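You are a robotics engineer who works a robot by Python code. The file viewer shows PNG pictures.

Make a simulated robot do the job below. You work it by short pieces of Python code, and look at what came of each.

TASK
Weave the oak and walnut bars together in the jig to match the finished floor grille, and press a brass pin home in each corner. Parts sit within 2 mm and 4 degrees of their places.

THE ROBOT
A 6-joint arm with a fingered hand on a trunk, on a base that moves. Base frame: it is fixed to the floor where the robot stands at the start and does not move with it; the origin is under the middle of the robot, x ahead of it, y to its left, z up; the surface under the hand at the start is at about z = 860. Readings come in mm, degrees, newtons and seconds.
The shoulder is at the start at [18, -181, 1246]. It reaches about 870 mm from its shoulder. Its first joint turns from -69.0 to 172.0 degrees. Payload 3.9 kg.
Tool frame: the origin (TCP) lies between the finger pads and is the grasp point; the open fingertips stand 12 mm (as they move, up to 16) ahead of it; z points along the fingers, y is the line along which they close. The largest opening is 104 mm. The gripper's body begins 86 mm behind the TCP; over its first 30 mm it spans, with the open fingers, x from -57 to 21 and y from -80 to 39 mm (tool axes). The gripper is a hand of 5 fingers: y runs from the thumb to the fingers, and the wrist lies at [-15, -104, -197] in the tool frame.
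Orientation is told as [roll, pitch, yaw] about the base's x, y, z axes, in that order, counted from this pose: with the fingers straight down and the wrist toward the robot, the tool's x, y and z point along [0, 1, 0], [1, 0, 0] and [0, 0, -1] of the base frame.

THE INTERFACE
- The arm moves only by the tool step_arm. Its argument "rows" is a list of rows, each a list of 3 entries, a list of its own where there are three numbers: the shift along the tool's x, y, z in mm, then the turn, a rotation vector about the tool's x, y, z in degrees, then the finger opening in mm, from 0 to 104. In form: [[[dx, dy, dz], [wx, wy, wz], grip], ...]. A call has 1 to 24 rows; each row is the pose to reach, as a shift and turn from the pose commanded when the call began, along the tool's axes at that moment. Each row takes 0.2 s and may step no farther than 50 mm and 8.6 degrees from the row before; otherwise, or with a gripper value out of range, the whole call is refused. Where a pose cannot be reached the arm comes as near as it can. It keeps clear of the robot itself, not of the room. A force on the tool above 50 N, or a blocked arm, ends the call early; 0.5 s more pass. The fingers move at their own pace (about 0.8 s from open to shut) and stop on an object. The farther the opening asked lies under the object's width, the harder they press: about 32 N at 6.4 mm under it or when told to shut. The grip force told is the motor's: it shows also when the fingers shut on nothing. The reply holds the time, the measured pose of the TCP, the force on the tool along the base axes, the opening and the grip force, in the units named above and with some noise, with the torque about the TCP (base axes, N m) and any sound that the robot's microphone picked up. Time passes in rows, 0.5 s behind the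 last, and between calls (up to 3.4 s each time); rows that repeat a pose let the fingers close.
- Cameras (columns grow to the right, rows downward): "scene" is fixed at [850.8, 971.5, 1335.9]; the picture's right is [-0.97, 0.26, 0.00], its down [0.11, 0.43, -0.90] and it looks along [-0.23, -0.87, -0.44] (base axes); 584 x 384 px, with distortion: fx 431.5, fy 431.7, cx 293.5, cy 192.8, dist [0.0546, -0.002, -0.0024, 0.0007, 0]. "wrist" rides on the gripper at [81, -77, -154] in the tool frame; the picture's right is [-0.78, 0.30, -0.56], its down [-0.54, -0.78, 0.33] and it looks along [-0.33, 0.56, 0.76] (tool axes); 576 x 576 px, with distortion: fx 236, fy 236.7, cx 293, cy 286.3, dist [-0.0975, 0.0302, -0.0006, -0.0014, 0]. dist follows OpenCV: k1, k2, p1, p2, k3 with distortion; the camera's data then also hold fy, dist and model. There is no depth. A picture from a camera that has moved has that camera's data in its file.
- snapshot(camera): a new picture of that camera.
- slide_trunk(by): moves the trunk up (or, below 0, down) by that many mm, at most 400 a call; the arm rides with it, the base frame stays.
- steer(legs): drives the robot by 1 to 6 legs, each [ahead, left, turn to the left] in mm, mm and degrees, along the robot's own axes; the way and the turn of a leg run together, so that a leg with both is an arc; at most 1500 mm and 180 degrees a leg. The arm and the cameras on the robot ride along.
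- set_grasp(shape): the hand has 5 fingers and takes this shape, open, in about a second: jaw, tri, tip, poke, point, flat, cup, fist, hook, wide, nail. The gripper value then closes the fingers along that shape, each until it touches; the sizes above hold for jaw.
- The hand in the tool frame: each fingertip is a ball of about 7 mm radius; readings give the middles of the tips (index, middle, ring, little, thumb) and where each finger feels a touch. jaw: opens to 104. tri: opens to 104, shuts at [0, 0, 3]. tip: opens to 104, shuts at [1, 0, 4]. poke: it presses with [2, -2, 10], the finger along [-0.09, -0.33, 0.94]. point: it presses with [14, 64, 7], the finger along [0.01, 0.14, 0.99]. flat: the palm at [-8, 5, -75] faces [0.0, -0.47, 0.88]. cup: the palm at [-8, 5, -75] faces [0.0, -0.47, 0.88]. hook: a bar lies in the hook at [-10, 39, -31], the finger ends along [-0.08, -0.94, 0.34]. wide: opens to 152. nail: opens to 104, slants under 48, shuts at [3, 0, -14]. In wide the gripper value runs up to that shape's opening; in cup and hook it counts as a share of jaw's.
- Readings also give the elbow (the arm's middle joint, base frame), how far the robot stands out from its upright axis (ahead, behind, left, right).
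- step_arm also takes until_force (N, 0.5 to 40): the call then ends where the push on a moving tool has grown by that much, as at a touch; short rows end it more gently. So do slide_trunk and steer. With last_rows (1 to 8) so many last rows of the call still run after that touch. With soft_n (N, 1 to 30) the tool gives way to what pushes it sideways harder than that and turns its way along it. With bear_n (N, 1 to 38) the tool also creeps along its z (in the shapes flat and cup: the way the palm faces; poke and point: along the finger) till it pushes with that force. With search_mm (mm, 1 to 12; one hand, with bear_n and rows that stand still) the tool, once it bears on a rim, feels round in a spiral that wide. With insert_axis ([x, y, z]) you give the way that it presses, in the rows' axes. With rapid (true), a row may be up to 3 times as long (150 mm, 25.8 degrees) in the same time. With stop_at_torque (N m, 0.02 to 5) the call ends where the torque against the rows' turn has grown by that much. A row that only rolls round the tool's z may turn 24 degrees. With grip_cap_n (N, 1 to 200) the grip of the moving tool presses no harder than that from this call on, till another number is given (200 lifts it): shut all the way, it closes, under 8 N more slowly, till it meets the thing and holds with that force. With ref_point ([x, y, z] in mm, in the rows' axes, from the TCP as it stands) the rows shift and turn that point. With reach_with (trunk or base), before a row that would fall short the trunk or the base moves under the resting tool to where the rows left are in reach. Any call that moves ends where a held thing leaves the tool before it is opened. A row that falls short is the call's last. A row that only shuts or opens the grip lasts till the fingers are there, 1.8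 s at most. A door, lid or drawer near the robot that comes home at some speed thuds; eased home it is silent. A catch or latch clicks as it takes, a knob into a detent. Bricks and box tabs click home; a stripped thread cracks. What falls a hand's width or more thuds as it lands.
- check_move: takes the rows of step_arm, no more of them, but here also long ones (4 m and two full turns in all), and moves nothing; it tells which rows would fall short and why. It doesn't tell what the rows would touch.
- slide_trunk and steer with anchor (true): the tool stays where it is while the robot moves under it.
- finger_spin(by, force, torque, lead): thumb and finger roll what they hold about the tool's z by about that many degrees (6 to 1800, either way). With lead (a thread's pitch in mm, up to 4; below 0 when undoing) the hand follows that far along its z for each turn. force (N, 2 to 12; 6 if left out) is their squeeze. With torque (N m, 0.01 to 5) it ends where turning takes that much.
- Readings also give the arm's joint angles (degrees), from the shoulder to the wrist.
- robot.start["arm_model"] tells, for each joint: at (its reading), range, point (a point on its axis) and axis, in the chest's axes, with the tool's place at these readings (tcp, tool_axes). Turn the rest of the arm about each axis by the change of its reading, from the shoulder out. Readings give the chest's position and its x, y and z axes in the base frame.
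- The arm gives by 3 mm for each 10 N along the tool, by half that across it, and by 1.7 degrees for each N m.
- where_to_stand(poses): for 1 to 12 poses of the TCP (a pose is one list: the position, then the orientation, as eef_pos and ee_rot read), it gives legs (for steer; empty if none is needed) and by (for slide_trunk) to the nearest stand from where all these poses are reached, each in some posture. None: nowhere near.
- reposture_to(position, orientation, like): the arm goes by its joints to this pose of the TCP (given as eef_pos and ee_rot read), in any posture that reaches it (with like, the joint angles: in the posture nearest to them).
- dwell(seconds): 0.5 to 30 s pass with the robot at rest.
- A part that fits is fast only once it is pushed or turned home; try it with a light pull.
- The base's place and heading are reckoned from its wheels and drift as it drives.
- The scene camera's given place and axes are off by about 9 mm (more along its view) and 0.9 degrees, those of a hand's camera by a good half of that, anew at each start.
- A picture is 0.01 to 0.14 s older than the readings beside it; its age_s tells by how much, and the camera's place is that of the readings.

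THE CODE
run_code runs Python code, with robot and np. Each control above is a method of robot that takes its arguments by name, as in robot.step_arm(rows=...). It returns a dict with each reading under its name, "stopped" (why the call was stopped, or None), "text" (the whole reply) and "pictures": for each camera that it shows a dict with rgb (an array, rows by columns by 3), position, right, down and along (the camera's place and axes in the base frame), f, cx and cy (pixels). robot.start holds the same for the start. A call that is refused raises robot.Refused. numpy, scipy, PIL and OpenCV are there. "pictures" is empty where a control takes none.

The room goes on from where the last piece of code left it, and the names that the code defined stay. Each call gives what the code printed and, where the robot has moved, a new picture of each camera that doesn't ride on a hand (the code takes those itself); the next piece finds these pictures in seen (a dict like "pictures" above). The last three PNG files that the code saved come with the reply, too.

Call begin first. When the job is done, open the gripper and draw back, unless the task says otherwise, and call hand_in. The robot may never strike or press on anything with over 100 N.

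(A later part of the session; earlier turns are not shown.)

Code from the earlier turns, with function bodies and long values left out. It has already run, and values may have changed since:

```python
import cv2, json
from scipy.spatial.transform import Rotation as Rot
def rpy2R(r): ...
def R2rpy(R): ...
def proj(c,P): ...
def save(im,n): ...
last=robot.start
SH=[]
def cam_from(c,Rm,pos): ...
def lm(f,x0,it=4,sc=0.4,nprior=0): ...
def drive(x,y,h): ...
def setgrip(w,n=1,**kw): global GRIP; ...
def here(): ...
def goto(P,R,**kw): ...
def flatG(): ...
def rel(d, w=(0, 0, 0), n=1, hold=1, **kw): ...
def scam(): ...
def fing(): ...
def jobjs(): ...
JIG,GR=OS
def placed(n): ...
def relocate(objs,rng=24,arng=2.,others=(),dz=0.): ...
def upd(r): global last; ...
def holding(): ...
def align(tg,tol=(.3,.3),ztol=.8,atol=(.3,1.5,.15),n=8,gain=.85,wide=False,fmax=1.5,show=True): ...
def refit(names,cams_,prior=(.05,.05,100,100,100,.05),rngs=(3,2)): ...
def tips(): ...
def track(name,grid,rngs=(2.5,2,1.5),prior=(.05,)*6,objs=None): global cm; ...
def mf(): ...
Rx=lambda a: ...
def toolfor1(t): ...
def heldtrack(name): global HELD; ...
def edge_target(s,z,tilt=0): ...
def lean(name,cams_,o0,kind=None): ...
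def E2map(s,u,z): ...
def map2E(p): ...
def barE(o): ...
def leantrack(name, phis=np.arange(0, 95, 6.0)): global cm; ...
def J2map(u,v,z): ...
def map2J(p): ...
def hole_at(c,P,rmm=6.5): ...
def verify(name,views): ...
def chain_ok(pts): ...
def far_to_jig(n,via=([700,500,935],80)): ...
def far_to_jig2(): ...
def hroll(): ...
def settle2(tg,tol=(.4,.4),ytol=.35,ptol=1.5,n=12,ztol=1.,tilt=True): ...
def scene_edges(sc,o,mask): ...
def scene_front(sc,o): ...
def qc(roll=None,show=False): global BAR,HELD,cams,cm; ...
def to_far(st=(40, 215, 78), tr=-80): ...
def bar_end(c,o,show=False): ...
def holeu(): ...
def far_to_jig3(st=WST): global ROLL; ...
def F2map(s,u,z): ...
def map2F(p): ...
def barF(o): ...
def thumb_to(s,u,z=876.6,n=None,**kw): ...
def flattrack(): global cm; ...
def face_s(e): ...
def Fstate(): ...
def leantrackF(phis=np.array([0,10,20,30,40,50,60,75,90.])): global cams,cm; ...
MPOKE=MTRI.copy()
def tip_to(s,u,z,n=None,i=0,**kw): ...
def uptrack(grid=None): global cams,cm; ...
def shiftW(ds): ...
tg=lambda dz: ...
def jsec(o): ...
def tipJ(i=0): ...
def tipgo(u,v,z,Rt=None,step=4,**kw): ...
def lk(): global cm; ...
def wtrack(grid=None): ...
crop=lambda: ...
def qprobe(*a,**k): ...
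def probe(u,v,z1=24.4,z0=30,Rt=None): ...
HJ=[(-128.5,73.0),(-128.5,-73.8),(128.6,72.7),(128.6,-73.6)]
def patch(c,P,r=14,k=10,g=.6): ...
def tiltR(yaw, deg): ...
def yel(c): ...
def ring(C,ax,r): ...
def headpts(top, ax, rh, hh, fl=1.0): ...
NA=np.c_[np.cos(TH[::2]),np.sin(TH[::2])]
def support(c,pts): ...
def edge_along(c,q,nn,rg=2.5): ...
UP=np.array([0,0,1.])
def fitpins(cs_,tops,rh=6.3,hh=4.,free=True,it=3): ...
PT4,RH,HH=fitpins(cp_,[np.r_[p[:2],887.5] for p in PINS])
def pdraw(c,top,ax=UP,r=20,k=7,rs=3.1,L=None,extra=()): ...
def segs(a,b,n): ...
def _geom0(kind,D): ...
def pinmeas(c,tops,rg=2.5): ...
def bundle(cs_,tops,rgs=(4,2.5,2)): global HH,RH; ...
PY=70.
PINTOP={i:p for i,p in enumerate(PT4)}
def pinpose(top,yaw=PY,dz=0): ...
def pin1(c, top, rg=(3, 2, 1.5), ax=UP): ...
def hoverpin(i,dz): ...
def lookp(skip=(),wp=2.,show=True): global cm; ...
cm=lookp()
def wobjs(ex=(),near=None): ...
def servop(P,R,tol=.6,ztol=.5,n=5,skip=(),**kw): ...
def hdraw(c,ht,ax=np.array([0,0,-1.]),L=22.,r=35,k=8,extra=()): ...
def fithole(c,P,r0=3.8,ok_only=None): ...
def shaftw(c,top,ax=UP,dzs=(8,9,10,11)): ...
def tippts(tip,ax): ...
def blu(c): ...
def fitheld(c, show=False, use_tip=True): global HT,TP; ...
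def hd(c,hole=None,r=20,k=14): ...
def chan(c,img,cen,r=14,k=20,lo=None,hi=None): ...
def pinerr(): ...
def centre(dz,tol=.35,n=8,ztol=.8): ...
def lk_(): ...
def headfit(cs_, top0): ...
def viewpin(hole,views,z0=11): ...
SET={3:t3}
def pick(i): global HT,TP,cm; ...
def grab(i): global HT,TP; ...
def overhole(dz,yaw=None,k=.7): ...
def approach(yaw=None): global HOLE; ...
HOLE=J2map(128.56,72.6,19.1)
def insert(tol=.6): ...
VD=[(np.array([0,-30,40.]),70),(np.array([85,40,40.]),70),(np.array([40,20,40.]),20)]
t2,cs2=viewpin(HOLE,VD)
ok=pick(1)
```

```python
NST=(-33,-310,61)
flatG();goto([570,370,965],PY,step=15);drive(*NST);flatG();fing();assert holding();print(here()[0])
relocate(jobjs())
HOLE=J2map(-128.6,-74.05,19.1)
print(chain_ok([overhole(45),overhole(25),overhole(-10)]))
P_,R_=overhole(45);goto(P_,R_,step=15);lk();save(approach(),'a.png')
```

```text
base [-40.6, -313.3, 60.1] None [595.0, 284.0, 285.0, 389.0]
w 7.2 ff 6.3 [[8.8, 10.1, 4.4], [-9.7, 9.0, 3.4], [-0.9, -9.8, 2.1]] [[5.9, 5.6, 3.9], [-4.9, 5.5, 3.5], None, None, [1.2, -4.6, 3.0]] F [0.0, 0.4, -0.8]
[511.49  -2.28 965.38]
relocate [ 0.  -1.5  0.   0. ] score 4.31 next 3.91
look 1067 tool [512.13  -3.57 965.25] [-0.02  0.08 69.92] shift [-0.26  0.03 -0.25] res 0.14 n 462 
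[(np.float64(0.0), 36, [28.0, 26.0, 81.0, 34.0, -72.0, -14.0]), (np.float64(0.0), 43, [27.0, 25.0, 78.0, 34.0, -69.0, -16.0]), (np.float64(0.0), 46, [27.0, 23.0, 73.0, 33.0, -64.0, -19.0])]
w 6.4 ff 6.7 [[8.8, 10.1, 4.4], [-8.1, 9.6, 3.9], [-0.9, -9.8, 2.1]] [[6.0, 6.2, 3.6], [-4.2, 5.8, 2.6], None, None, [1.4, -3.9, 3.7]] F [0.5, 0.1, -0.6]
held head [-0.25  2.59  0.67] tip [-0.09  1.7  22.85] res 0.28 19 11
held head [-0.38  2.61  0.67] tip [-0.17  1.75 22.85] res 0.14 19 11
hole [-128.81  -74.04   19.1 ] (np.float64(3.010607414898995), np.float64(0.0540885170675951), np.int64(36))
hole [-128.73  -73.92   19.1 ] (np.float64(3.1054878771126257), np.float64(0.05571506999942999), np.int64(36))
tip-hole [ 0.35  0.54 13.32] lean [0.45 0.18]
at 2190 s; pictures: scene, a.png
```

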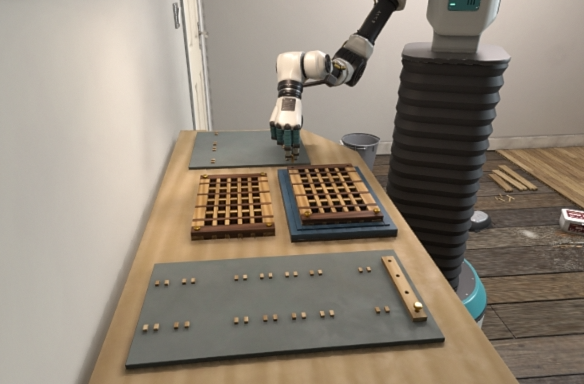

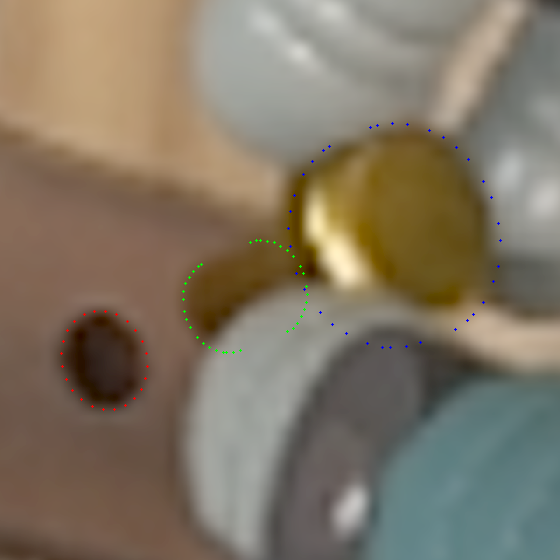

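```python
ok=insert();print(ok)
if ok:
    setgrip(22,3);fing();rel([0,0,12],n=4);rel([0,0,20],n=2);flatG()
    VD=[(np.array([0,-30,40.]),70),(np.array([85,40,40.]),70),(np.array([20,40,40.]),20)]
    t1,cs1=viewpin(HOLE,VD);SET[1]=t1
```

```text
0 err [ -0.34  -0.64 -11.68] F [-0.14 -0.14 -0.07]
1 err [-0.19  0.67  0.09] F [-0.38 -0.11  0.12]
2 err [-0.15 -0.75  0.14] F [-0.3   0.17 -0.29]
3 err [-0.15 -0.71  0.22] F [-0.01 -0.41 -0.14]
4 err [-0.14  0.7   0.23] F [ 0.01  0.05 -0.35]
5 err [-0.1   0.66  0.22] F [-0.47 -0.34 -0.03]
6 err [ 0.43 -0.21  0.22] F [-0.28 -0.57 -0.31]
[-0.45 -0.88  2.39] [ 0.06 -0.14 -0.32]
w 6.5 ff 5.9 [[8.8, 10.1, 4.4], [-9.1, 8.7, 4.4], [0.6, -10.5, 2.4]] [[6.2, 6.6, 3.8], [-3.5, 5.0, 3.2], None, None, [1.3, -5.0, 3.0]] F [-0.1, 0.3, -0.6]
[0.96 0.93 5.05] [0.73 0.38 0.43]
[0.27 0.55 7.75] [ 0.21  0.47 -0.09]
[-0.52  0.31  9.88] [0.06 0.2  0.26]
w 6.5 ff 6.1 [[8.8, 10.1, 4.4], [-9.1, 8.7, 4.4], [0.6, -10.5, 2.4]] [[5.8, 5.2, 3.7], [-3.6, 4.0, 3.1], None, None, [1.0, -4.8, 2.8]] F [-0.3, -0.1, 0.2]
True
w 22.7 ff 0.0 [[9.4, 17.9, 3.8], [-8.2, 18.1, 3.4], [-0.3, -18.4, 3.4]] None F [0.1, -0.3, -0.1]
skip [85. 40. 40.] 70
head top (jig) [-128.83  -73.87   27.21] over walnut 8.11 off hole [-0.15 -0.1 ] res 0.24
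at 2214 s; pictures: scene, b.png, a.png
```

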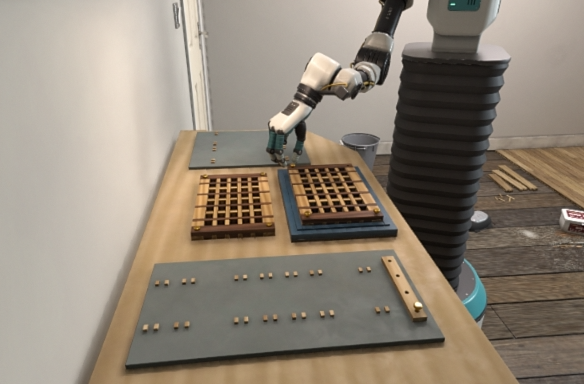

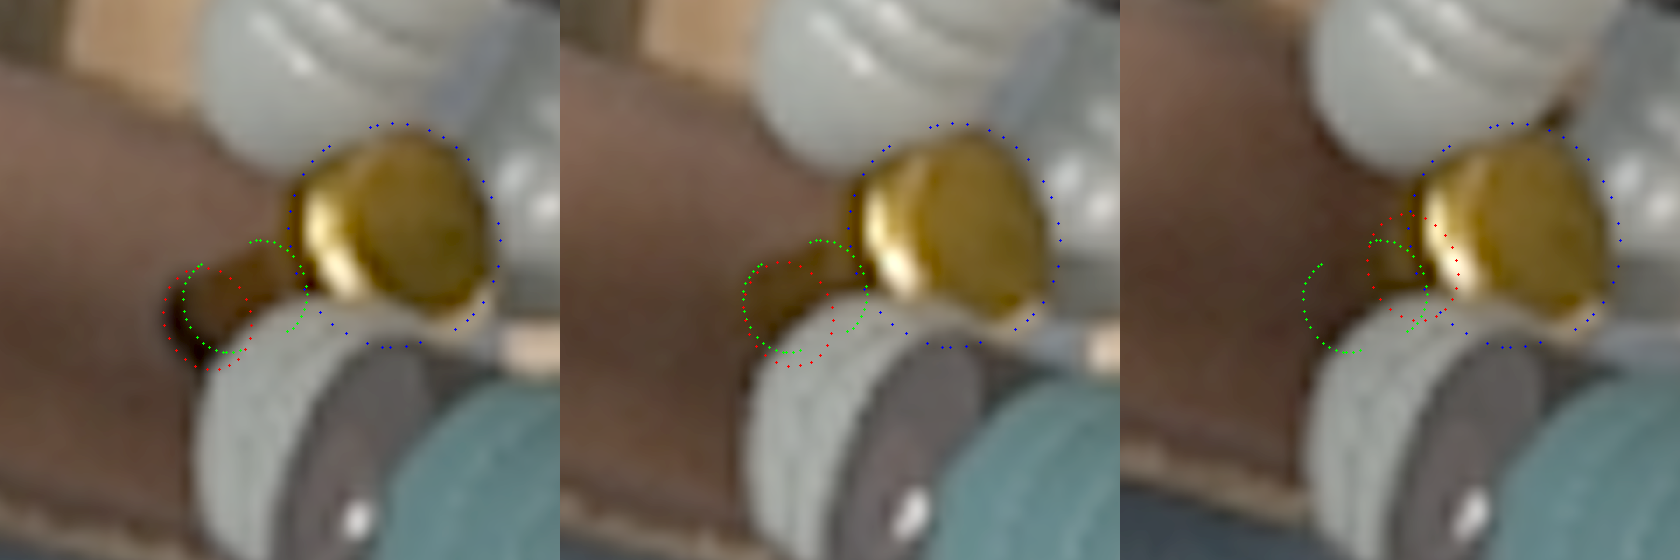

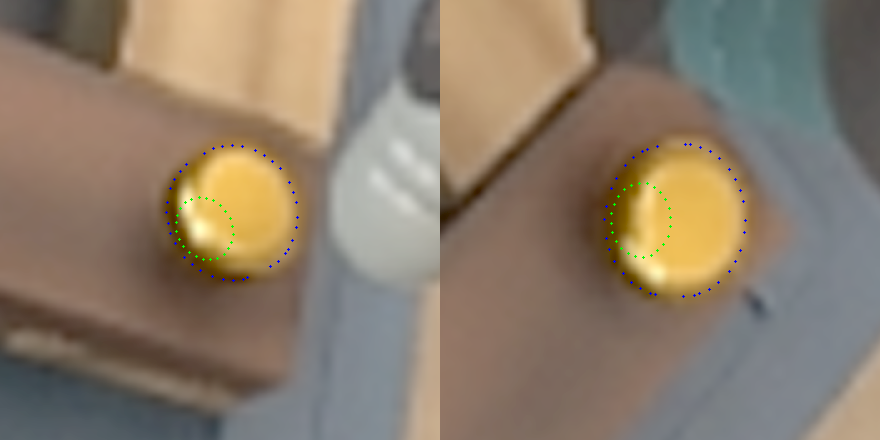

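```python
flatG();goto([540,-10,968],PY,step=25);drive(15,60,60.5);flatG();print(here()[0])
relocate(wobjs())
P_,R_=pinpose(PINTOP[0],dz=45);print(chain_ok([(P_,R_),pinpose(PINTOP[0])]))
ok=pick(0);print(ok)
if ok: grab(0)
```

```text
base [23.6, 63.5, 60.1] None [608.0, 293.0, 288.0, 418.0]
[605.46 365.52 968.25]
relocate [-1.5  1.5  0.   0. ] score 3.95 next 3.16
look 1085 tool [604.71 368.89 967.23] [ 0.37  0.64 69.69] shift [ 0.24  0.68 -0.57] res 0.19 n 724 
[(np.float64(0.0), 21, [40.0, -2.0, 62.0, 5.0, -65.0, -11.0]), (np.float64(0.0), 21, [39.0, -2.0, 54.0, 6.0, -57.0, -12.0])]
lookp [522.29 532.72 933.77] [-0.04  0.09 70.27] shift [-0.01 -0.06 -0.24] rep [10.09  0.02 -2.03] res 0.09 1
servo 0 left [-0.1  -0.39  0.64] [ 0.11 -0.04  0.22] rep [10.69 -0.88 -1.24]
servo 1 left [-0.02 -0.32 -0.28] [ 0.03 -0.06  0.19] rep [10.4  -0.15 -1.02]
w 24.3 ff 0.0 [[9.2, 19.3, 4.1], [-8.6, 19.8, 2.6], [-0.4, -20.5, 3.9]] None F [-0.1, 0.2, 0.9]
[[-2.6, 19.8, -3.1], [14.3, 14.1, -1.6], [-7.3, -20.8, -2.9]]
head in tool [-0.02  1.6   0.98]
True
w 2.3 ff 3.3 [[9.7, 8.6, 4.9], [-9.4, 8.6, 4.3], [-0.2, -11.3, 2.9]] [[5.6, 5.6, 4.4], [-3.9, 5.1, 4.0], None, None, [0.1, -4.8, 3.9]] F [0.8, -0.7, 1.7]
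w 2.6 ff 5.7 [[9.7, 8.6, 4.9], [-8.7, 8.3, 4.0], [-0.1, -10.0, 3.3]] [[5.6, 4.6, 4.2], [-4.0, 5.2, 4.5], None, None, [1.1, -5.2, 2.7]] F [0.0, 0.7, 1.5]
w 2.7 ff 5.8 [[9.7, 8.6, 4.9], [-8.7, 8.3, 4.0], [-0.1, -10.0, 3.3]] [[5.9, 5.9, 5.1], [-3.8, 5.4, 3.7], None, None, [0.6, -4.6, 2.7]] F [-0.3, -0.1, 0.9]
w 3.0 ff 6.2 [[8.6, 9.1, 4.6], [-7.4, 9.3, 4.4], [-0.1, -10.0, 3.3]] [[6.3, 6.0, 4.1], [-4.3, 4.7, 3.5], None, None, [1.4, -5.0, 3.1]] F [0.5, 0.1, 0.3]
lookp [524.38 534.11 918.46] [ 0.04  0.19 69.74] shift [-0.66  0.1  -0.14] rep [10.28  1.21 -2.04] res 0.09 0
lookp [558.04 381.19 925.42] [ 0.19  0.52 69.74] shift [-0.49 -1.21 -1.12] rep [ 8.34 -0.31 -2.48] res 0.20 0
held head [-0.18  2.61  0.98] tip [-0.33  1.95 23.17] res 0.12 19 11
at 2242 s; pictures: scene, a.png
```

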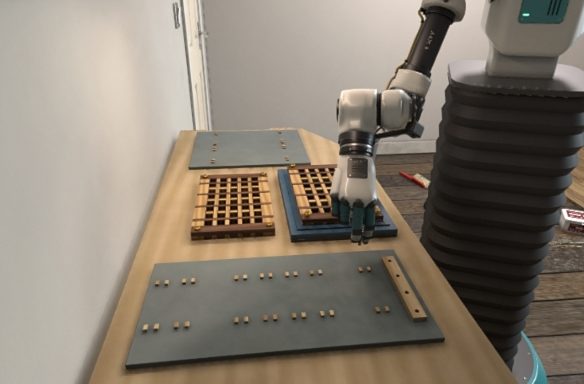

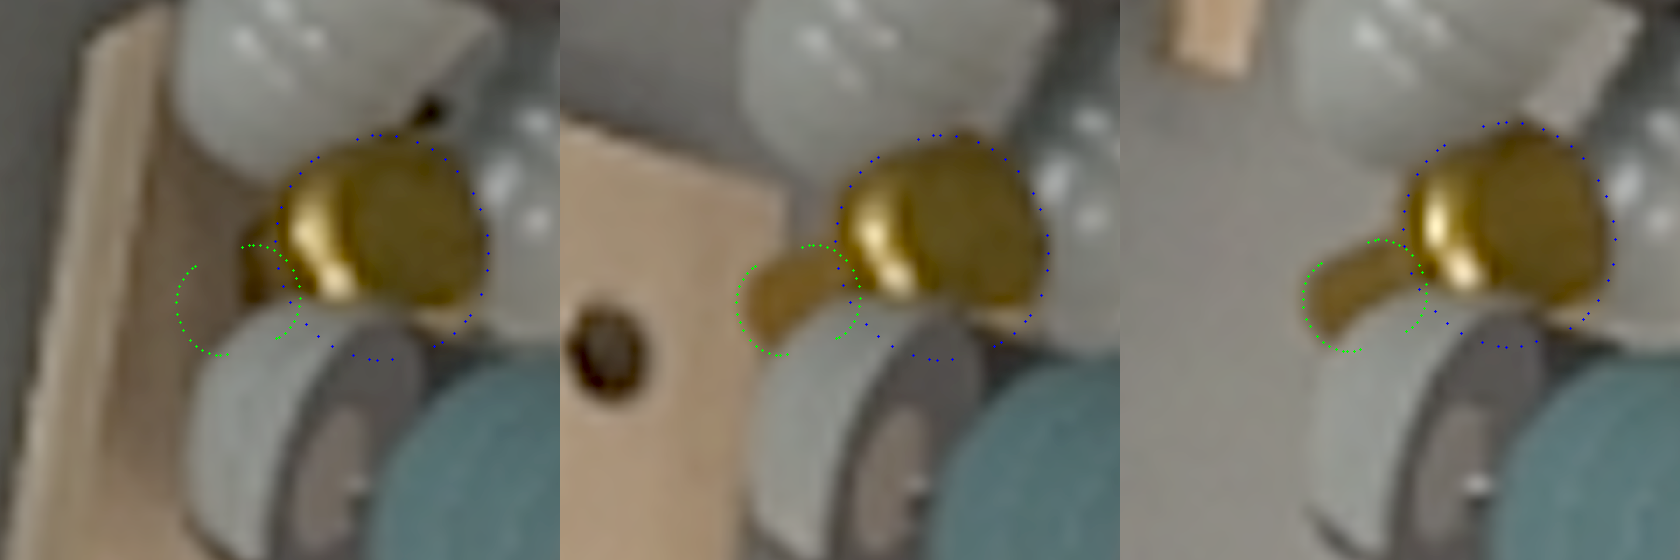

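```python
flatG();goto([570,370,965],PY,step=15);drive(*NST);flatG();fing();assert holding();print(here()[0])
relocate(jobjs())
HOLE=J2map(-128.7,72.3,19.1)
print(chain_ok([overhole(45),overhole(25),overhole(-10)]))
P_,R_=overhole(45);goto(P_,R_,step=15);lk();save(approach(),'a.png')
```

```text
base [-33.8, -307.5, 61.1] None [583.0, 289.0, 284.0, 388.0]
w 4.2 ff 6.0 [[8.6, 9.1, 4.6], [-8.8, 7.6, 3.2], [-1.0, -10.0, 2.7]] [[4.7, 6.3, 3.8], [-6.1, 5.5, 2.1], None, None, [0.1, -5.0, 2.9]] F [-0.1, 0.0, -0.1]
[503.07  10.42 962.12]
relocate [-1.5 -6.   0.   0. ] score 4.24 next 3.75
look 1095 tool [502.33   6.71 964.12] [-0.42 -0.16 71.52] shift [-0.65 -0.29 -0.08] res 0.17 n 425 
[(np.float64(0.0), 32, [14.0, 11.0, 107.0, 16.0, -83.0, -5.0]), (np.float64(0.0), 32, [13.0, 10.0, 105.0, 16.0, -80.0, -6.0]), (np.float64(0.0), 32, [11.0, 9.0, 100.0, 15.0, -74.0, -7.0])]
w 3.7 ff 5.7 [[9.8, 9.5, 3.5], [-8.8, 7.6, 3.2], [0.1, -10.3, 3.0]] [[5.2, 5.9, 3.9], [-5.0, 4.9, 3.3], None, None, [0.5, -4.4, 3.2]] F [-0.1, 0.2, -0.3]
held head [-0.97  3.44  0.98] tip [-1.45  1.84 23.12] res 0.12 18 11
held head [-1.27  3.63  0.98] tip [-0.4   1.48 23.06] res 0.15 19 11
hole [-128.76   72.76   19.1 ] (np.float64(3.1700705351868823), np.float64(0.04328729025784117), np.int64(36))
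hole [-128.7    72.76   19.1 ] (np.float64(3.065048969562037), np.float64(0.05137051604579712), np.int64(36))
tip-hole [ 0.52  0.22 14.41] lean [3.94 1.28]
at 2252 s; pictures: scene, a.png
```

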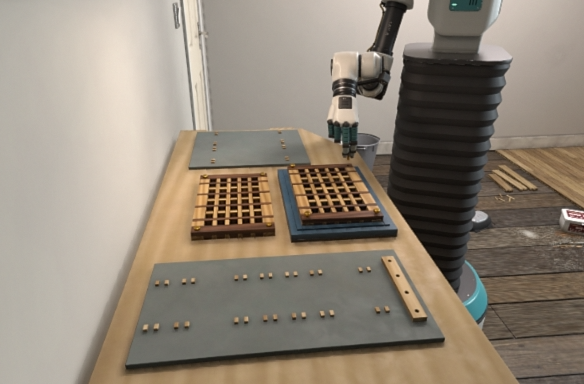

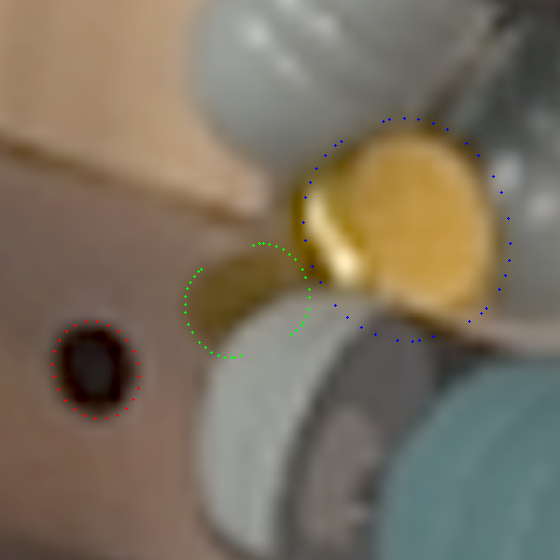

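```python
HOLE=J2map(-128.73,72.72,19.1);HT=np.array([-.2,2.5,.98])
ok=insert();print(ok)
if ok:
    setgrip(22,3);fing();rel([0,0,12],n=4);rel([0,0,20],n=2);flatG()
    VD=[(np.array([0,-30,40.]),70),(np.array([85,40,40.]),70),(np.array([40,20,40.]),20)]
    t0,cs0=viewpin(HOLE,VD);SET[0]=t0
```

```text
0 err [ -0.62  -0.22 -12.63] F [-0.36  0.17  0.  ]
1 err [ 0.9   0.08 -0.49] F [-0.15  0.13  0.34]
2 err [-0.33  0.05  0.01] F [-0.04  0.23 -0.1 ]
[ 0.84 -0.87  4.13] [ 0.44  0.17 -0.18]
w 3.8 ff 5.5 [[9.8, 9.5, 3.5], [-8.8, 9.2, 4.3], [-1.1, -9.9, 3.6]] [[6.3, 5.4, 3.7], [-5.4, 5.3, 4.4], None, None, [0.0, -4.9, 3.6]] F [-0.1, 0.0, 0.3]
[ 0.72 -0.26  6.29] [0.17 0.51 0.31]
[-0.04  0.44  8.02] [ 0.15  0.45 -0.31]
[0.88 0.33 9.71] [ 0.17 -0.02 -0.33]
w 3.8 ff 6.5 [[9.8, 9.5, 3.5], [-8.8, 9.2, 4.3], [-1.1, -9.9, 3.6]] [[4.9, 6.4, 4.2], [-4.3, 5.3, 3.8], None, None, [0.6, -4.4, 3.0]] F [0.4, 0.1, 0.9]
True
w 21.6 ff 0.0 [[9.1, 18.8, 4.0], [-8.9, 17.9, 4.5], [-0.3, -18.7, 3.0]] None F [0.1, -0.5, -0.1]
head top (jig) [-128.22   73.42   29.4 ] over walnut 10.30 off hole [-0.62  0.6 ] res 0.15
at 2275 s; pictures: scene, b.png, a.png
```

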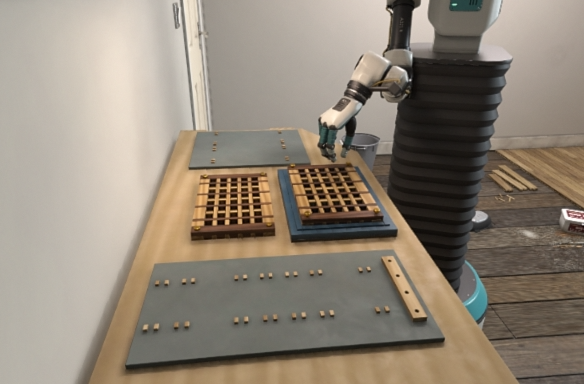

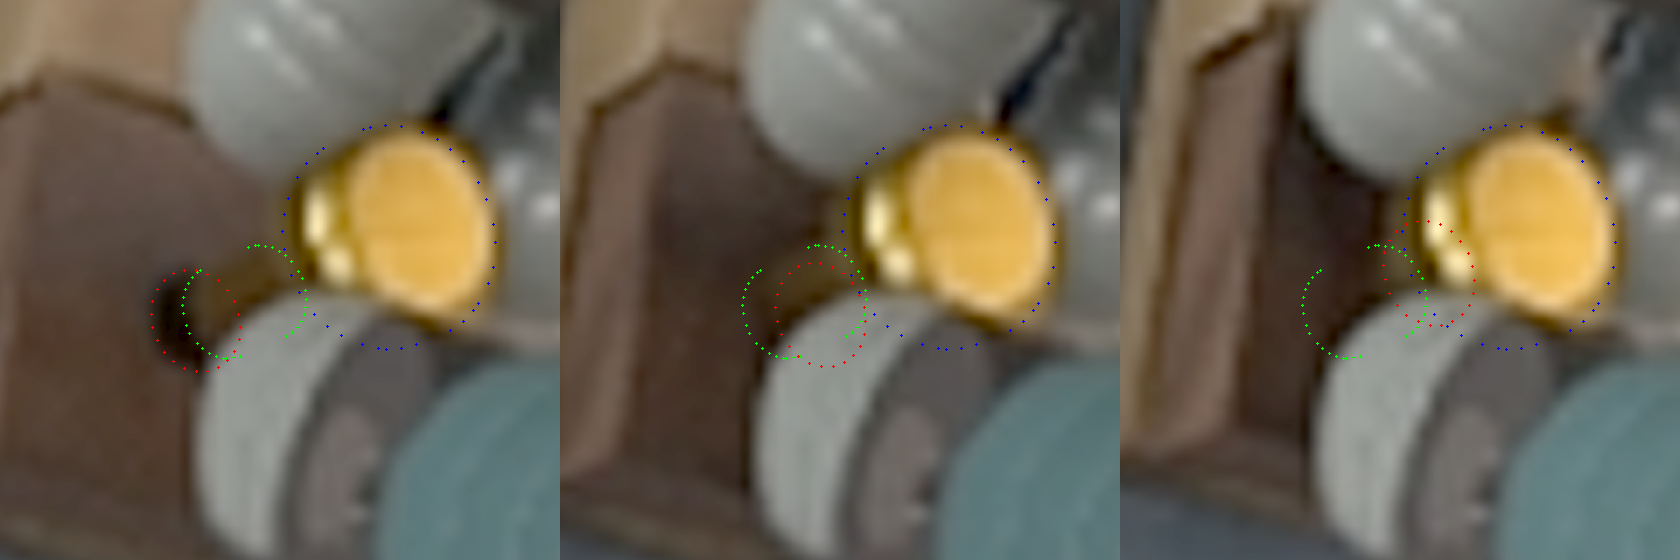

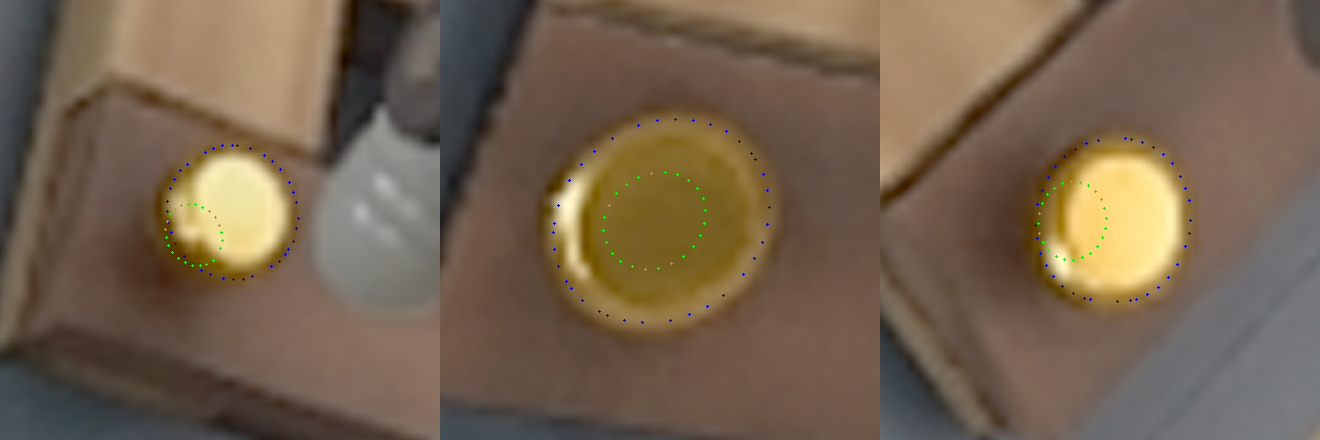

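```python
goto(HOLE+[30,10,70],PY,step=25)
r=upd(robot.set_grasp(shape='poke'));SHAPE='poke';MASK=MPOKE;setgrip(0,3,grip_cap_n=200);fing()
FD=np.array([-.09,-.33,.94]);FD/=np.linalg.norm(FD)
def pokeR(yaw,k=1.):
    R=rpy2R([0,0,yaw]);a=R@FD;w=np.cross(a,-UP);w=w/np.linalg.norm(w)*np.arcsin(np.linalg.norm(w))*k
    return Rot.from_rotvec(w).as_matrix()@R
TIPC=np.array([2.2,.6,3.3])
def pokepose(top,dz,yaw=PY):
    R=pokeR(yaw);return top+[0,0,7.2+dz]-R@TIPC,R
print(R2rpy(pokeR(PY)),chain_ok([pokepose(SET[0],40),pokepose(SET[0],-12),pokepose(SET[0],40),pokepose(SET[1],40),pokepose(SET[1],-12)]))
goto(*pokepose(SET[0],40),step=20,astep=4);lk();goto(*pokepose(SET[0],8),step=8);lk();fing();print(tips()[0]-SET[0])
save(cm['rgb'],'a.png')
```

```text
w 0.1 ff 0.1 [[2.5, -1.2, 2.6], [-9.0, -3.9, -47.5], [7.3, -4.1, -39.7]] None F [0.1, -0.8, 0.4]
[  5.47 -19.26  69.07] [(np.float64(0.0), 32, [1.0, 18.0, 112.0, 26.0, -56.0, -1.0]), (np.float64(0.0), 33, [0.0, 15.0, 104.0, 27.0, -48.0, -7.0]), (np.float64(0.0), 32, [1.0, 18.0, 112.0, 26.0, -56.0, -1.0]), (np.float64(0.0), 33, [13.0, 36.0, 89.0, 52.0, -47.0, -13.0]), (np.float64(0.0), 55, [13.0, 32.0, 81.0, 54.0, -43.0, -22.0])]
look 1109 tool [438.33  11.29 959.28] [  5.45 -19.05  68.88] shift [-2.17  0.2   0.11] res 0.22 n 268 DOUBTFUL
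w 0.1 ff 0.0 [[3.0, -1.0, 3.2], [-9.0, -3.9, -47.5], [5.8, -3.1, -40.5]] None F [0.4, 0.7, -0.9]
[-1.28 -1.26 14.76]
at 2284 s; pictures: scene, a.png
```

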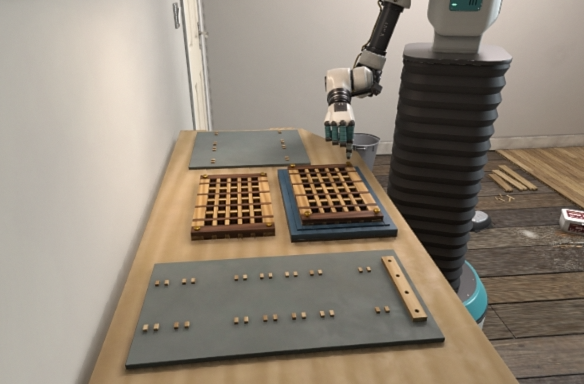

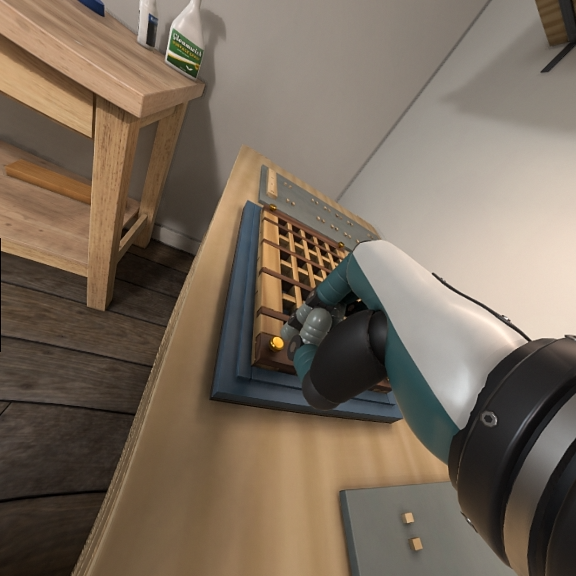

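```python
TIPC=np.array([2.5,0,3.3])
def tipc(): P,R=here();return P+R@TIPC
def headz(c,xy,z0,show=False):
    # height of the head's top, its middle kept over xy (with a little slack)
    zs=z0+np.arange(-7,3.1,.5);sc_=[]
    def sel(t):
        dn=(proj(c,t-8*UP)-proj(c,t)).ravel();dn/=np.linalg.norm(dn);return NA@dn
    for z in zs:
        t=np.r_[xy,z];q=support(c,headpts(t,UP,RH,HH));sc_.append(edge_along(c,q,NA,.75)[1][sel(t)>-.3].sum())
    x=np.array([0,0,zs[int(np.argmax(sc_))]])
    for rg in(1.5,1.2):
        t=np.r_[xy,0]+x;q=support(c,headpts(t,UP,RH,HH));off,g=edge_along(c,q,NA,rg);ok=(g>8)&(sel(t)>-.3);h=((q*NA).sum(1)+off)[ok]
        x,r,A=lm(lambda x:np.r_[(support(c,headpts(np.r_[xy,0]+x,UP,RH,HH))*NA).sum(1)[ok]-h,x[:2]*6],x,2,.5,2)
    return np.r_[xy,0]+x
def sound():
    return [l for l in last['text'].split('\n') if 'sound' in l.lower() or 'click' in l.lower()]
def overpin(top,dz=2.5):
    for k in range(4):
        d=top+[0,0,7.2+dz]-tipc()
        if np.hypot(*d[:2])<.7 and abs(d[2])<1.: break
        rel(d*.9,n=max(1,int(np.ceil(np.linalg.norm(d)/4))));lk_()
    print('over',tipc()-top)
def press(top,n,step=1.,Fmax=25):
    ims=[];ZW=JIG['t'][2]+19.1
    for k in range(n):
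        r=rel([0,0,-step],n=1,hold=2);snd=sound();F_=mf();lk_();t=headz(cm,top[:2],top[2]);tc=tipc()
        print(k,'tip z %.2f'%(tc[2]-7.2-ZW),'xy',(tc-top)[:2].round(1),'head %.2f'%(t[2]-ZW),'F',F_,last['fingertips'][0],snd,r['stopped'] or '')
        ims.append(pdraw(cm,t,r=16,k=7))
        if F_[2]>Fmax or np.hypot(*F_[:2])>8 or r['stopped']: break
    ims+=[ims[0]*0]*(-len(ims)%6);save(np.vstack([np.hstack(ims[i:i+6]) for i in range(0,len(ims),6)]),'a.png')
TOP=np.r_[J2map(-128.6,72.9,0)[:2],SET[0][2]]
print(headz(cm,TOP[:2],TOP[2])-TOP);overpin(TOP);press(TOP,10,Fmax=14)
```

```text
[-0.01  0.01  1.5 ]
over [-0.31  0.36  9.71]
0 tip z 11.43 xy [-0.4  0.3] head 11.07 F [-0.12 -0.38  0.25] [3.0, -1.0, 3.2] [] 
1 tip z 9.56 xy [0.  1.5] head 9.34 F [0.42 0.4  0.44] [3.0, -1.0, 3.2] [] 
2 tip z 9.16 xy [0.  1.5] head 11.12 F [ 0.14 -0.49  0.01] [3.0, -1.0, 3.2] [] 
3 tip z 8.63 xy [0.1 1.4] head 10.25 F [0.06 0.15 0.17] [1.8, -1.6, 2.5] [] 
4 tip z 7.75 xy [-1.   1.4] head 9.30 F [ 0.2  -0.44  1.44] [2.2, 0.5, 3.3] [] 
5 tip z 6.59 xy [-1.   1.4] head 9.16 F [0.26 0.94 2.49] [2.3, 0.1, 3.1] [] 
6 tip z 5.91 xy [-0.4  2.5] head 9.69 F [0.08 0.63 2.39] [1.8, -0.6, 2.2] [] 
7 tip z 4.48 xy [-0.5  3.4] head 8.90 F [1.66 4.29 0.91] [2.8, -2.1, 2.1] [] 
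8 tip z 4.33 xy [1.2 3.1] head 9.27 F [0.71 5.32 1.75] [4.9, -1.9, 1.6] [] 
9 tip z 4.46 xy [0.6 4. ] head 9.10 F [1.31 6.2  2.42] [2.9, -3.2, 1.9] []
at 2302 s; pictures: scene, a.png
```

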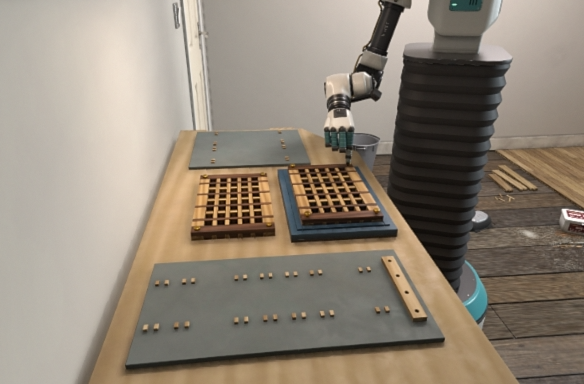

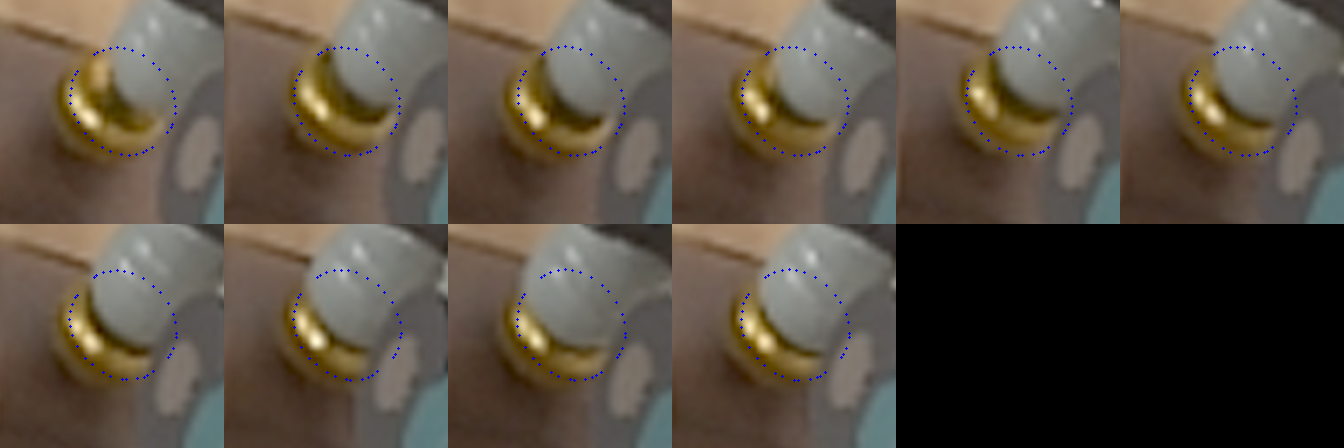

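```python
P_,R_=here();print(last['touch'],last['fingertips'],R2rpy(R_))
print('touch rel. head',P_+R_@np.array(last['touch'][0])-TOP,'tip',tips()[0]-TOP)
save(patch(cm,TOP,40,10),'b.png');sc=scam();save(patch(sc,TOP,30,12),'c.png')
rel([0,0,6],n=3);rel([0,0,24],n=3);lk_();fing()
t=headz(cm,TOP[:2],TOP[2]);print(t-TOP,t[2]-JIG['t'][2]-19.1);save(pdraw(cm,t,r=25,k=12),'a.png')
```

```text
[[1.6, -2.0, 8.2], None, None, None, None] [[2.9, -3.2, 1.9], [-9.0, -3.9, -47.5], [-25.4, -7.0, -55.0], [-35.9, -9.4, -61.5], [5.8, -3.1, -40.5]] [  5.54 -19.59  69.21]
touch rel. head [ 0.96  3.69 -3.99] tip [-0.84  0.87  1.63]
w 0.1 ff 0.1 [[2.6, 0.0, 2.6], [-9.0, -3.9, -47.5], [5.8, -3.1, -40.5]] None F [-0.2, 0.4, 0.3]
[-0.06  0.07 -0.45] 9.849062758255421
at 2305 s; pictures: scene, b.png, c.png, a.png
```

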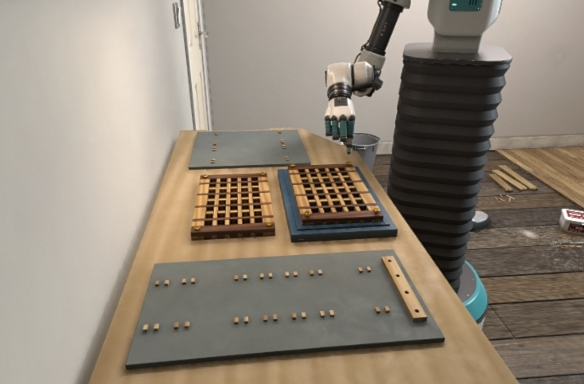

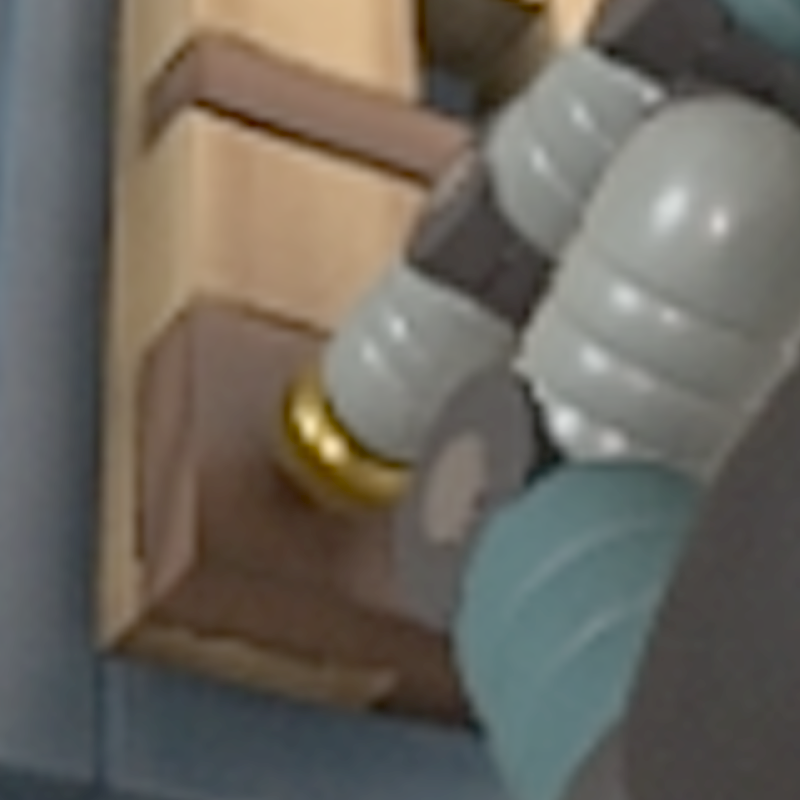

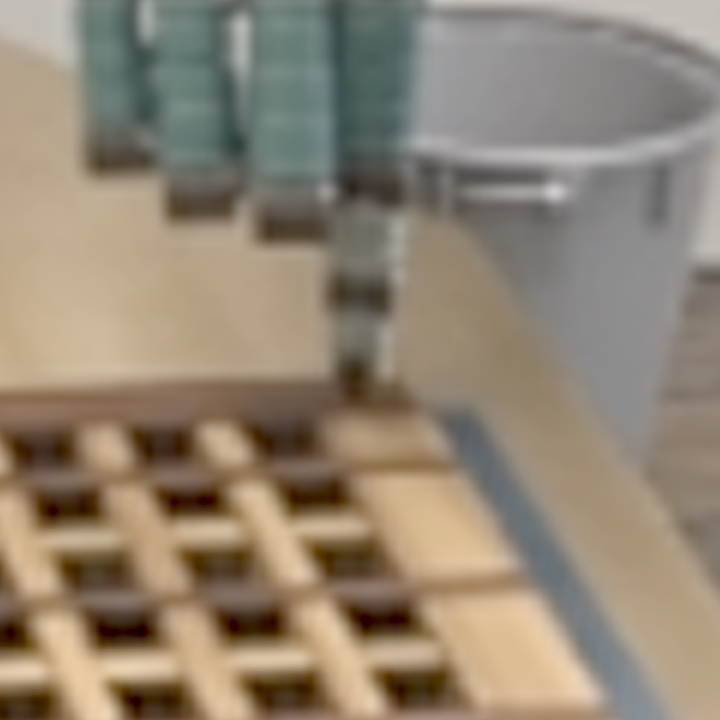

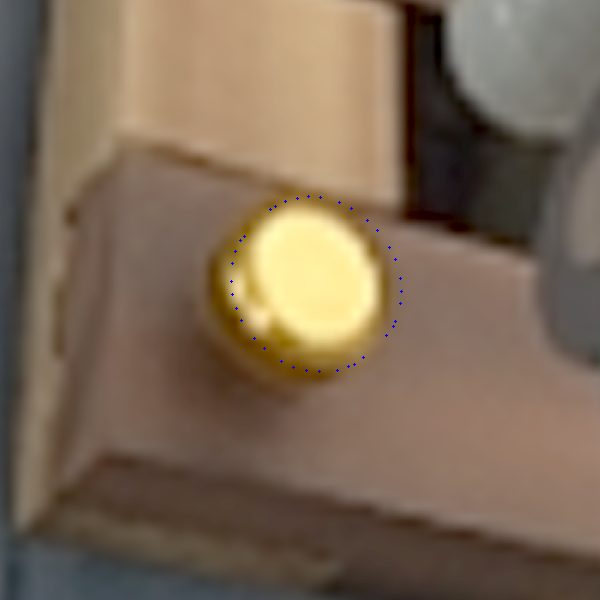

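```python
flatG();goto(HOLE+[0,-30,50],70,step=15,astep=4)
VD=[(np.array([0,-30,40.]),70),(np.array([85,40,40.]),70),(np.array([40,20,40.]),20)]
t0b,cs0b=viewpin(HOLE,VD,z0=8)
save(np.vstack([np.hstack([patch(c,HOLE+[0,0,5],22,10) for c in cs_]) for cs_ in(cs0,cs0b)]),'b.png')
```

```text
head top (jig) [-128.65   73.48   28.37] over walnut 9.27 off hole [-0.74  0.18] res 0.18
at 2313 s; pictures: scene, a.png, b.png
```

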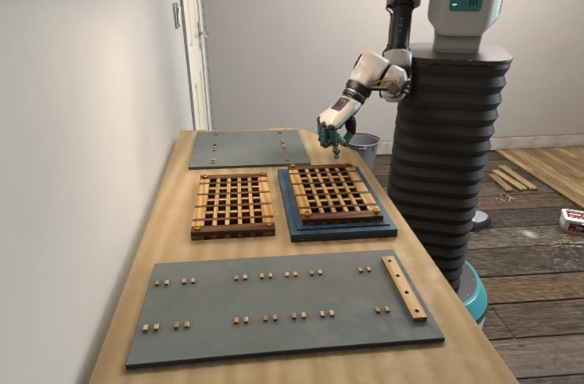

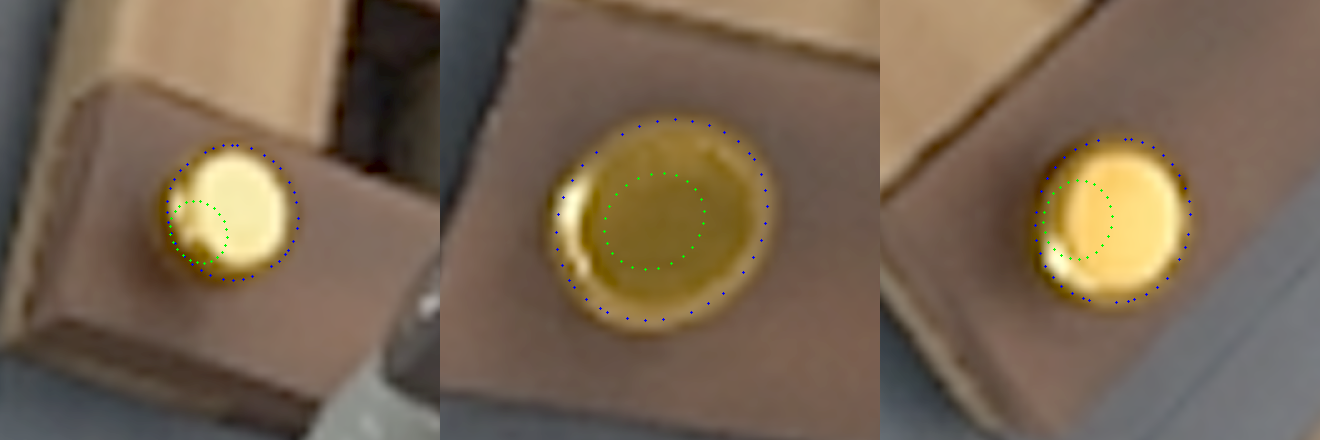

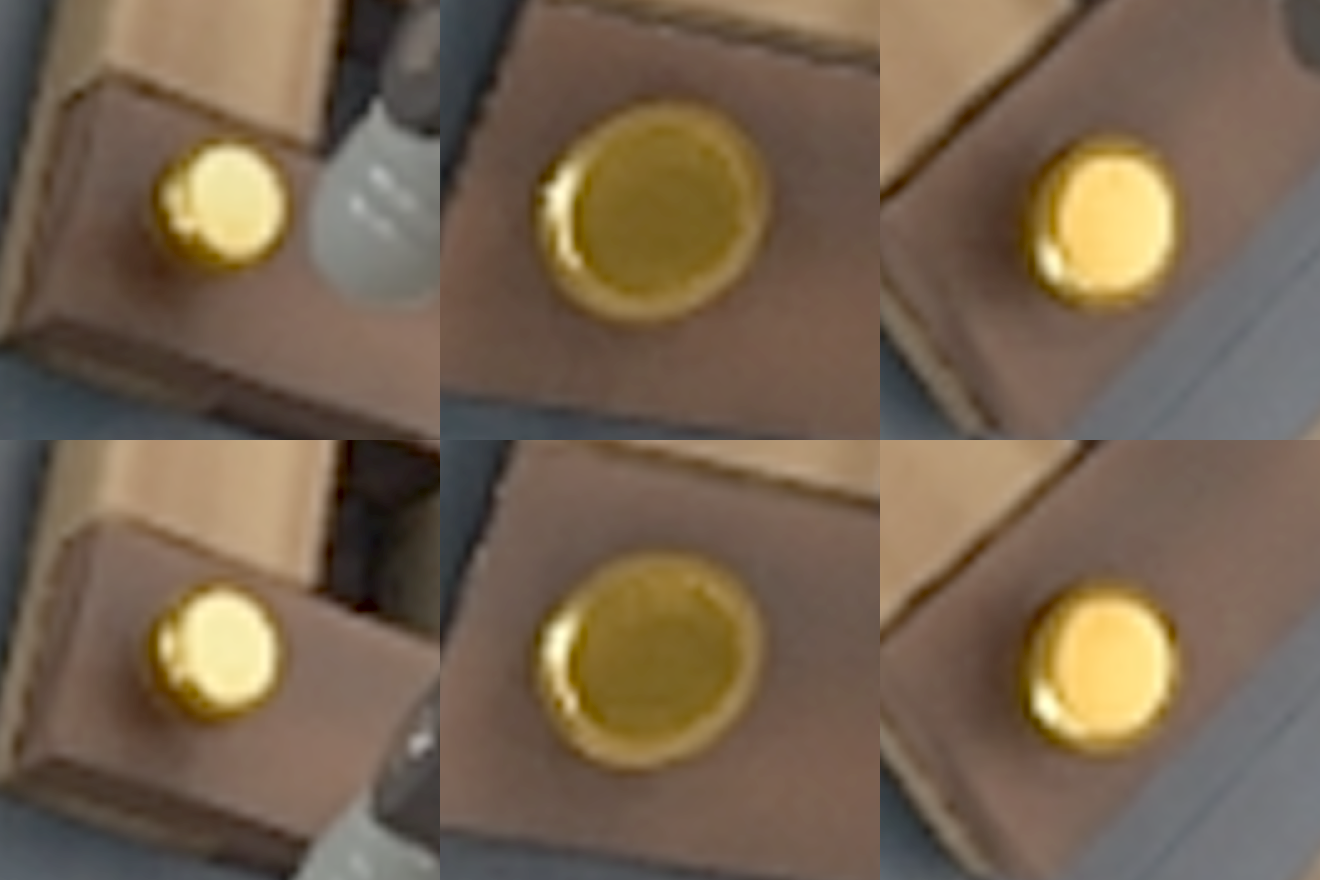

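```python
idx=[c['i'] for c in SH[-20:]];print([(c['i'],round(c['P'][2],1),c['read']['force'],c['read'].get('moment'),c['read']['fingertips'][0],(c['read'].get('touch') or [None])[0]) for c in SH[-16:-3]])
fr=[c for c in SH[-16:-4]]
ims=[]
for c in fr:
    cc=cam_from(c,*c['fit']);im=patch(cc,J2map(-128.6,72.9,22),26,6).copy()
    cv2.putText(im,str(c['i']),(3,15),0,.5,(255,255,0),1);ims.append(im)
save(np.vstack([np.hstack(ims[i:i+4]) for i in range(0,12,4)]),'a.png')
```

```text
[(1112, np.float64(921.5), [-0.1, 0.6, -0.1], [-0.03, 0.01, -0.01], [3.0, -1.0, 3.2], None), (1113, np.float64(919.5), [0.5, -0.2, -0.4], [0.02, 0.01, 0.01], [3.0, -1.0, 3.2], None), (1114, np.float64(919.3), [-0.4, -0.6, -0.1], [0.04, 0.0, 0.0], [3.0, -1.0, 3.2], None), (1115, np.float64(916.7), [-0.3, 0.4, -0.7], [0.02, 0.0, -0.01], [3.0, -1.0, 3.2], None), (1116, np.float64(916.3), [-0.5, 0.3, 0.1], [-0.02, -0.02, -0.01], [3.0, -1.0, 3.2], None), (1117, np.float64(916.3), [0.2, -0.3, 0.5], [0.03, -0.02, 0.0], [1.8, -1.6, 2.5], [2.7, -3.2, 9.6]), (1118, np.float64(915.9), [0.2, 0.6, 0.2], [-0.04, -0.04, -0.01], [2.2, 0.5, 3.3], [2.2, -1.1, 8.5]), (1119, np.float64(914.4), [-0.1, 0.2, 1.2], [-0.01, -0.01, 0.0], [2.3, 0.1, 3.1], [2.0, 0.1, 8.6]), (1120, np.float64(914.1), [1.6, 2.0, 1.6], [0.03, 0.0, -0.02], [1.8, -0.6, 2.2], [1.5, 0.4, 9.7]), (1121, np.float64(913.2), [-0.6, 4.0, 0.9], [0.03, -0.02, 0.02], [2.8, -2.1, 2.1], [1.4, -1.0, 9.0]), (1122, np.float64(911.5), [2.6, 3.9, 1.2], [0.1, -0.01, -0.01], [4.9, -1.9, 1.6], [5.2, -0.6, 9.1]), (1123, np.float64(911.7), [0.9, 5.5, 3.5], [0.04, 0.01, -0.02], [2.9, -3.2, 1.9], [1.6, -2.0, 8.2]), (1124, np.float64(940.0), [-0.2, 0.4, 0.3], [0.04, 0.01, -0.03], [2.6, 0.0, 2.6], None)]
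at 2313 s; pictures: a.png
```

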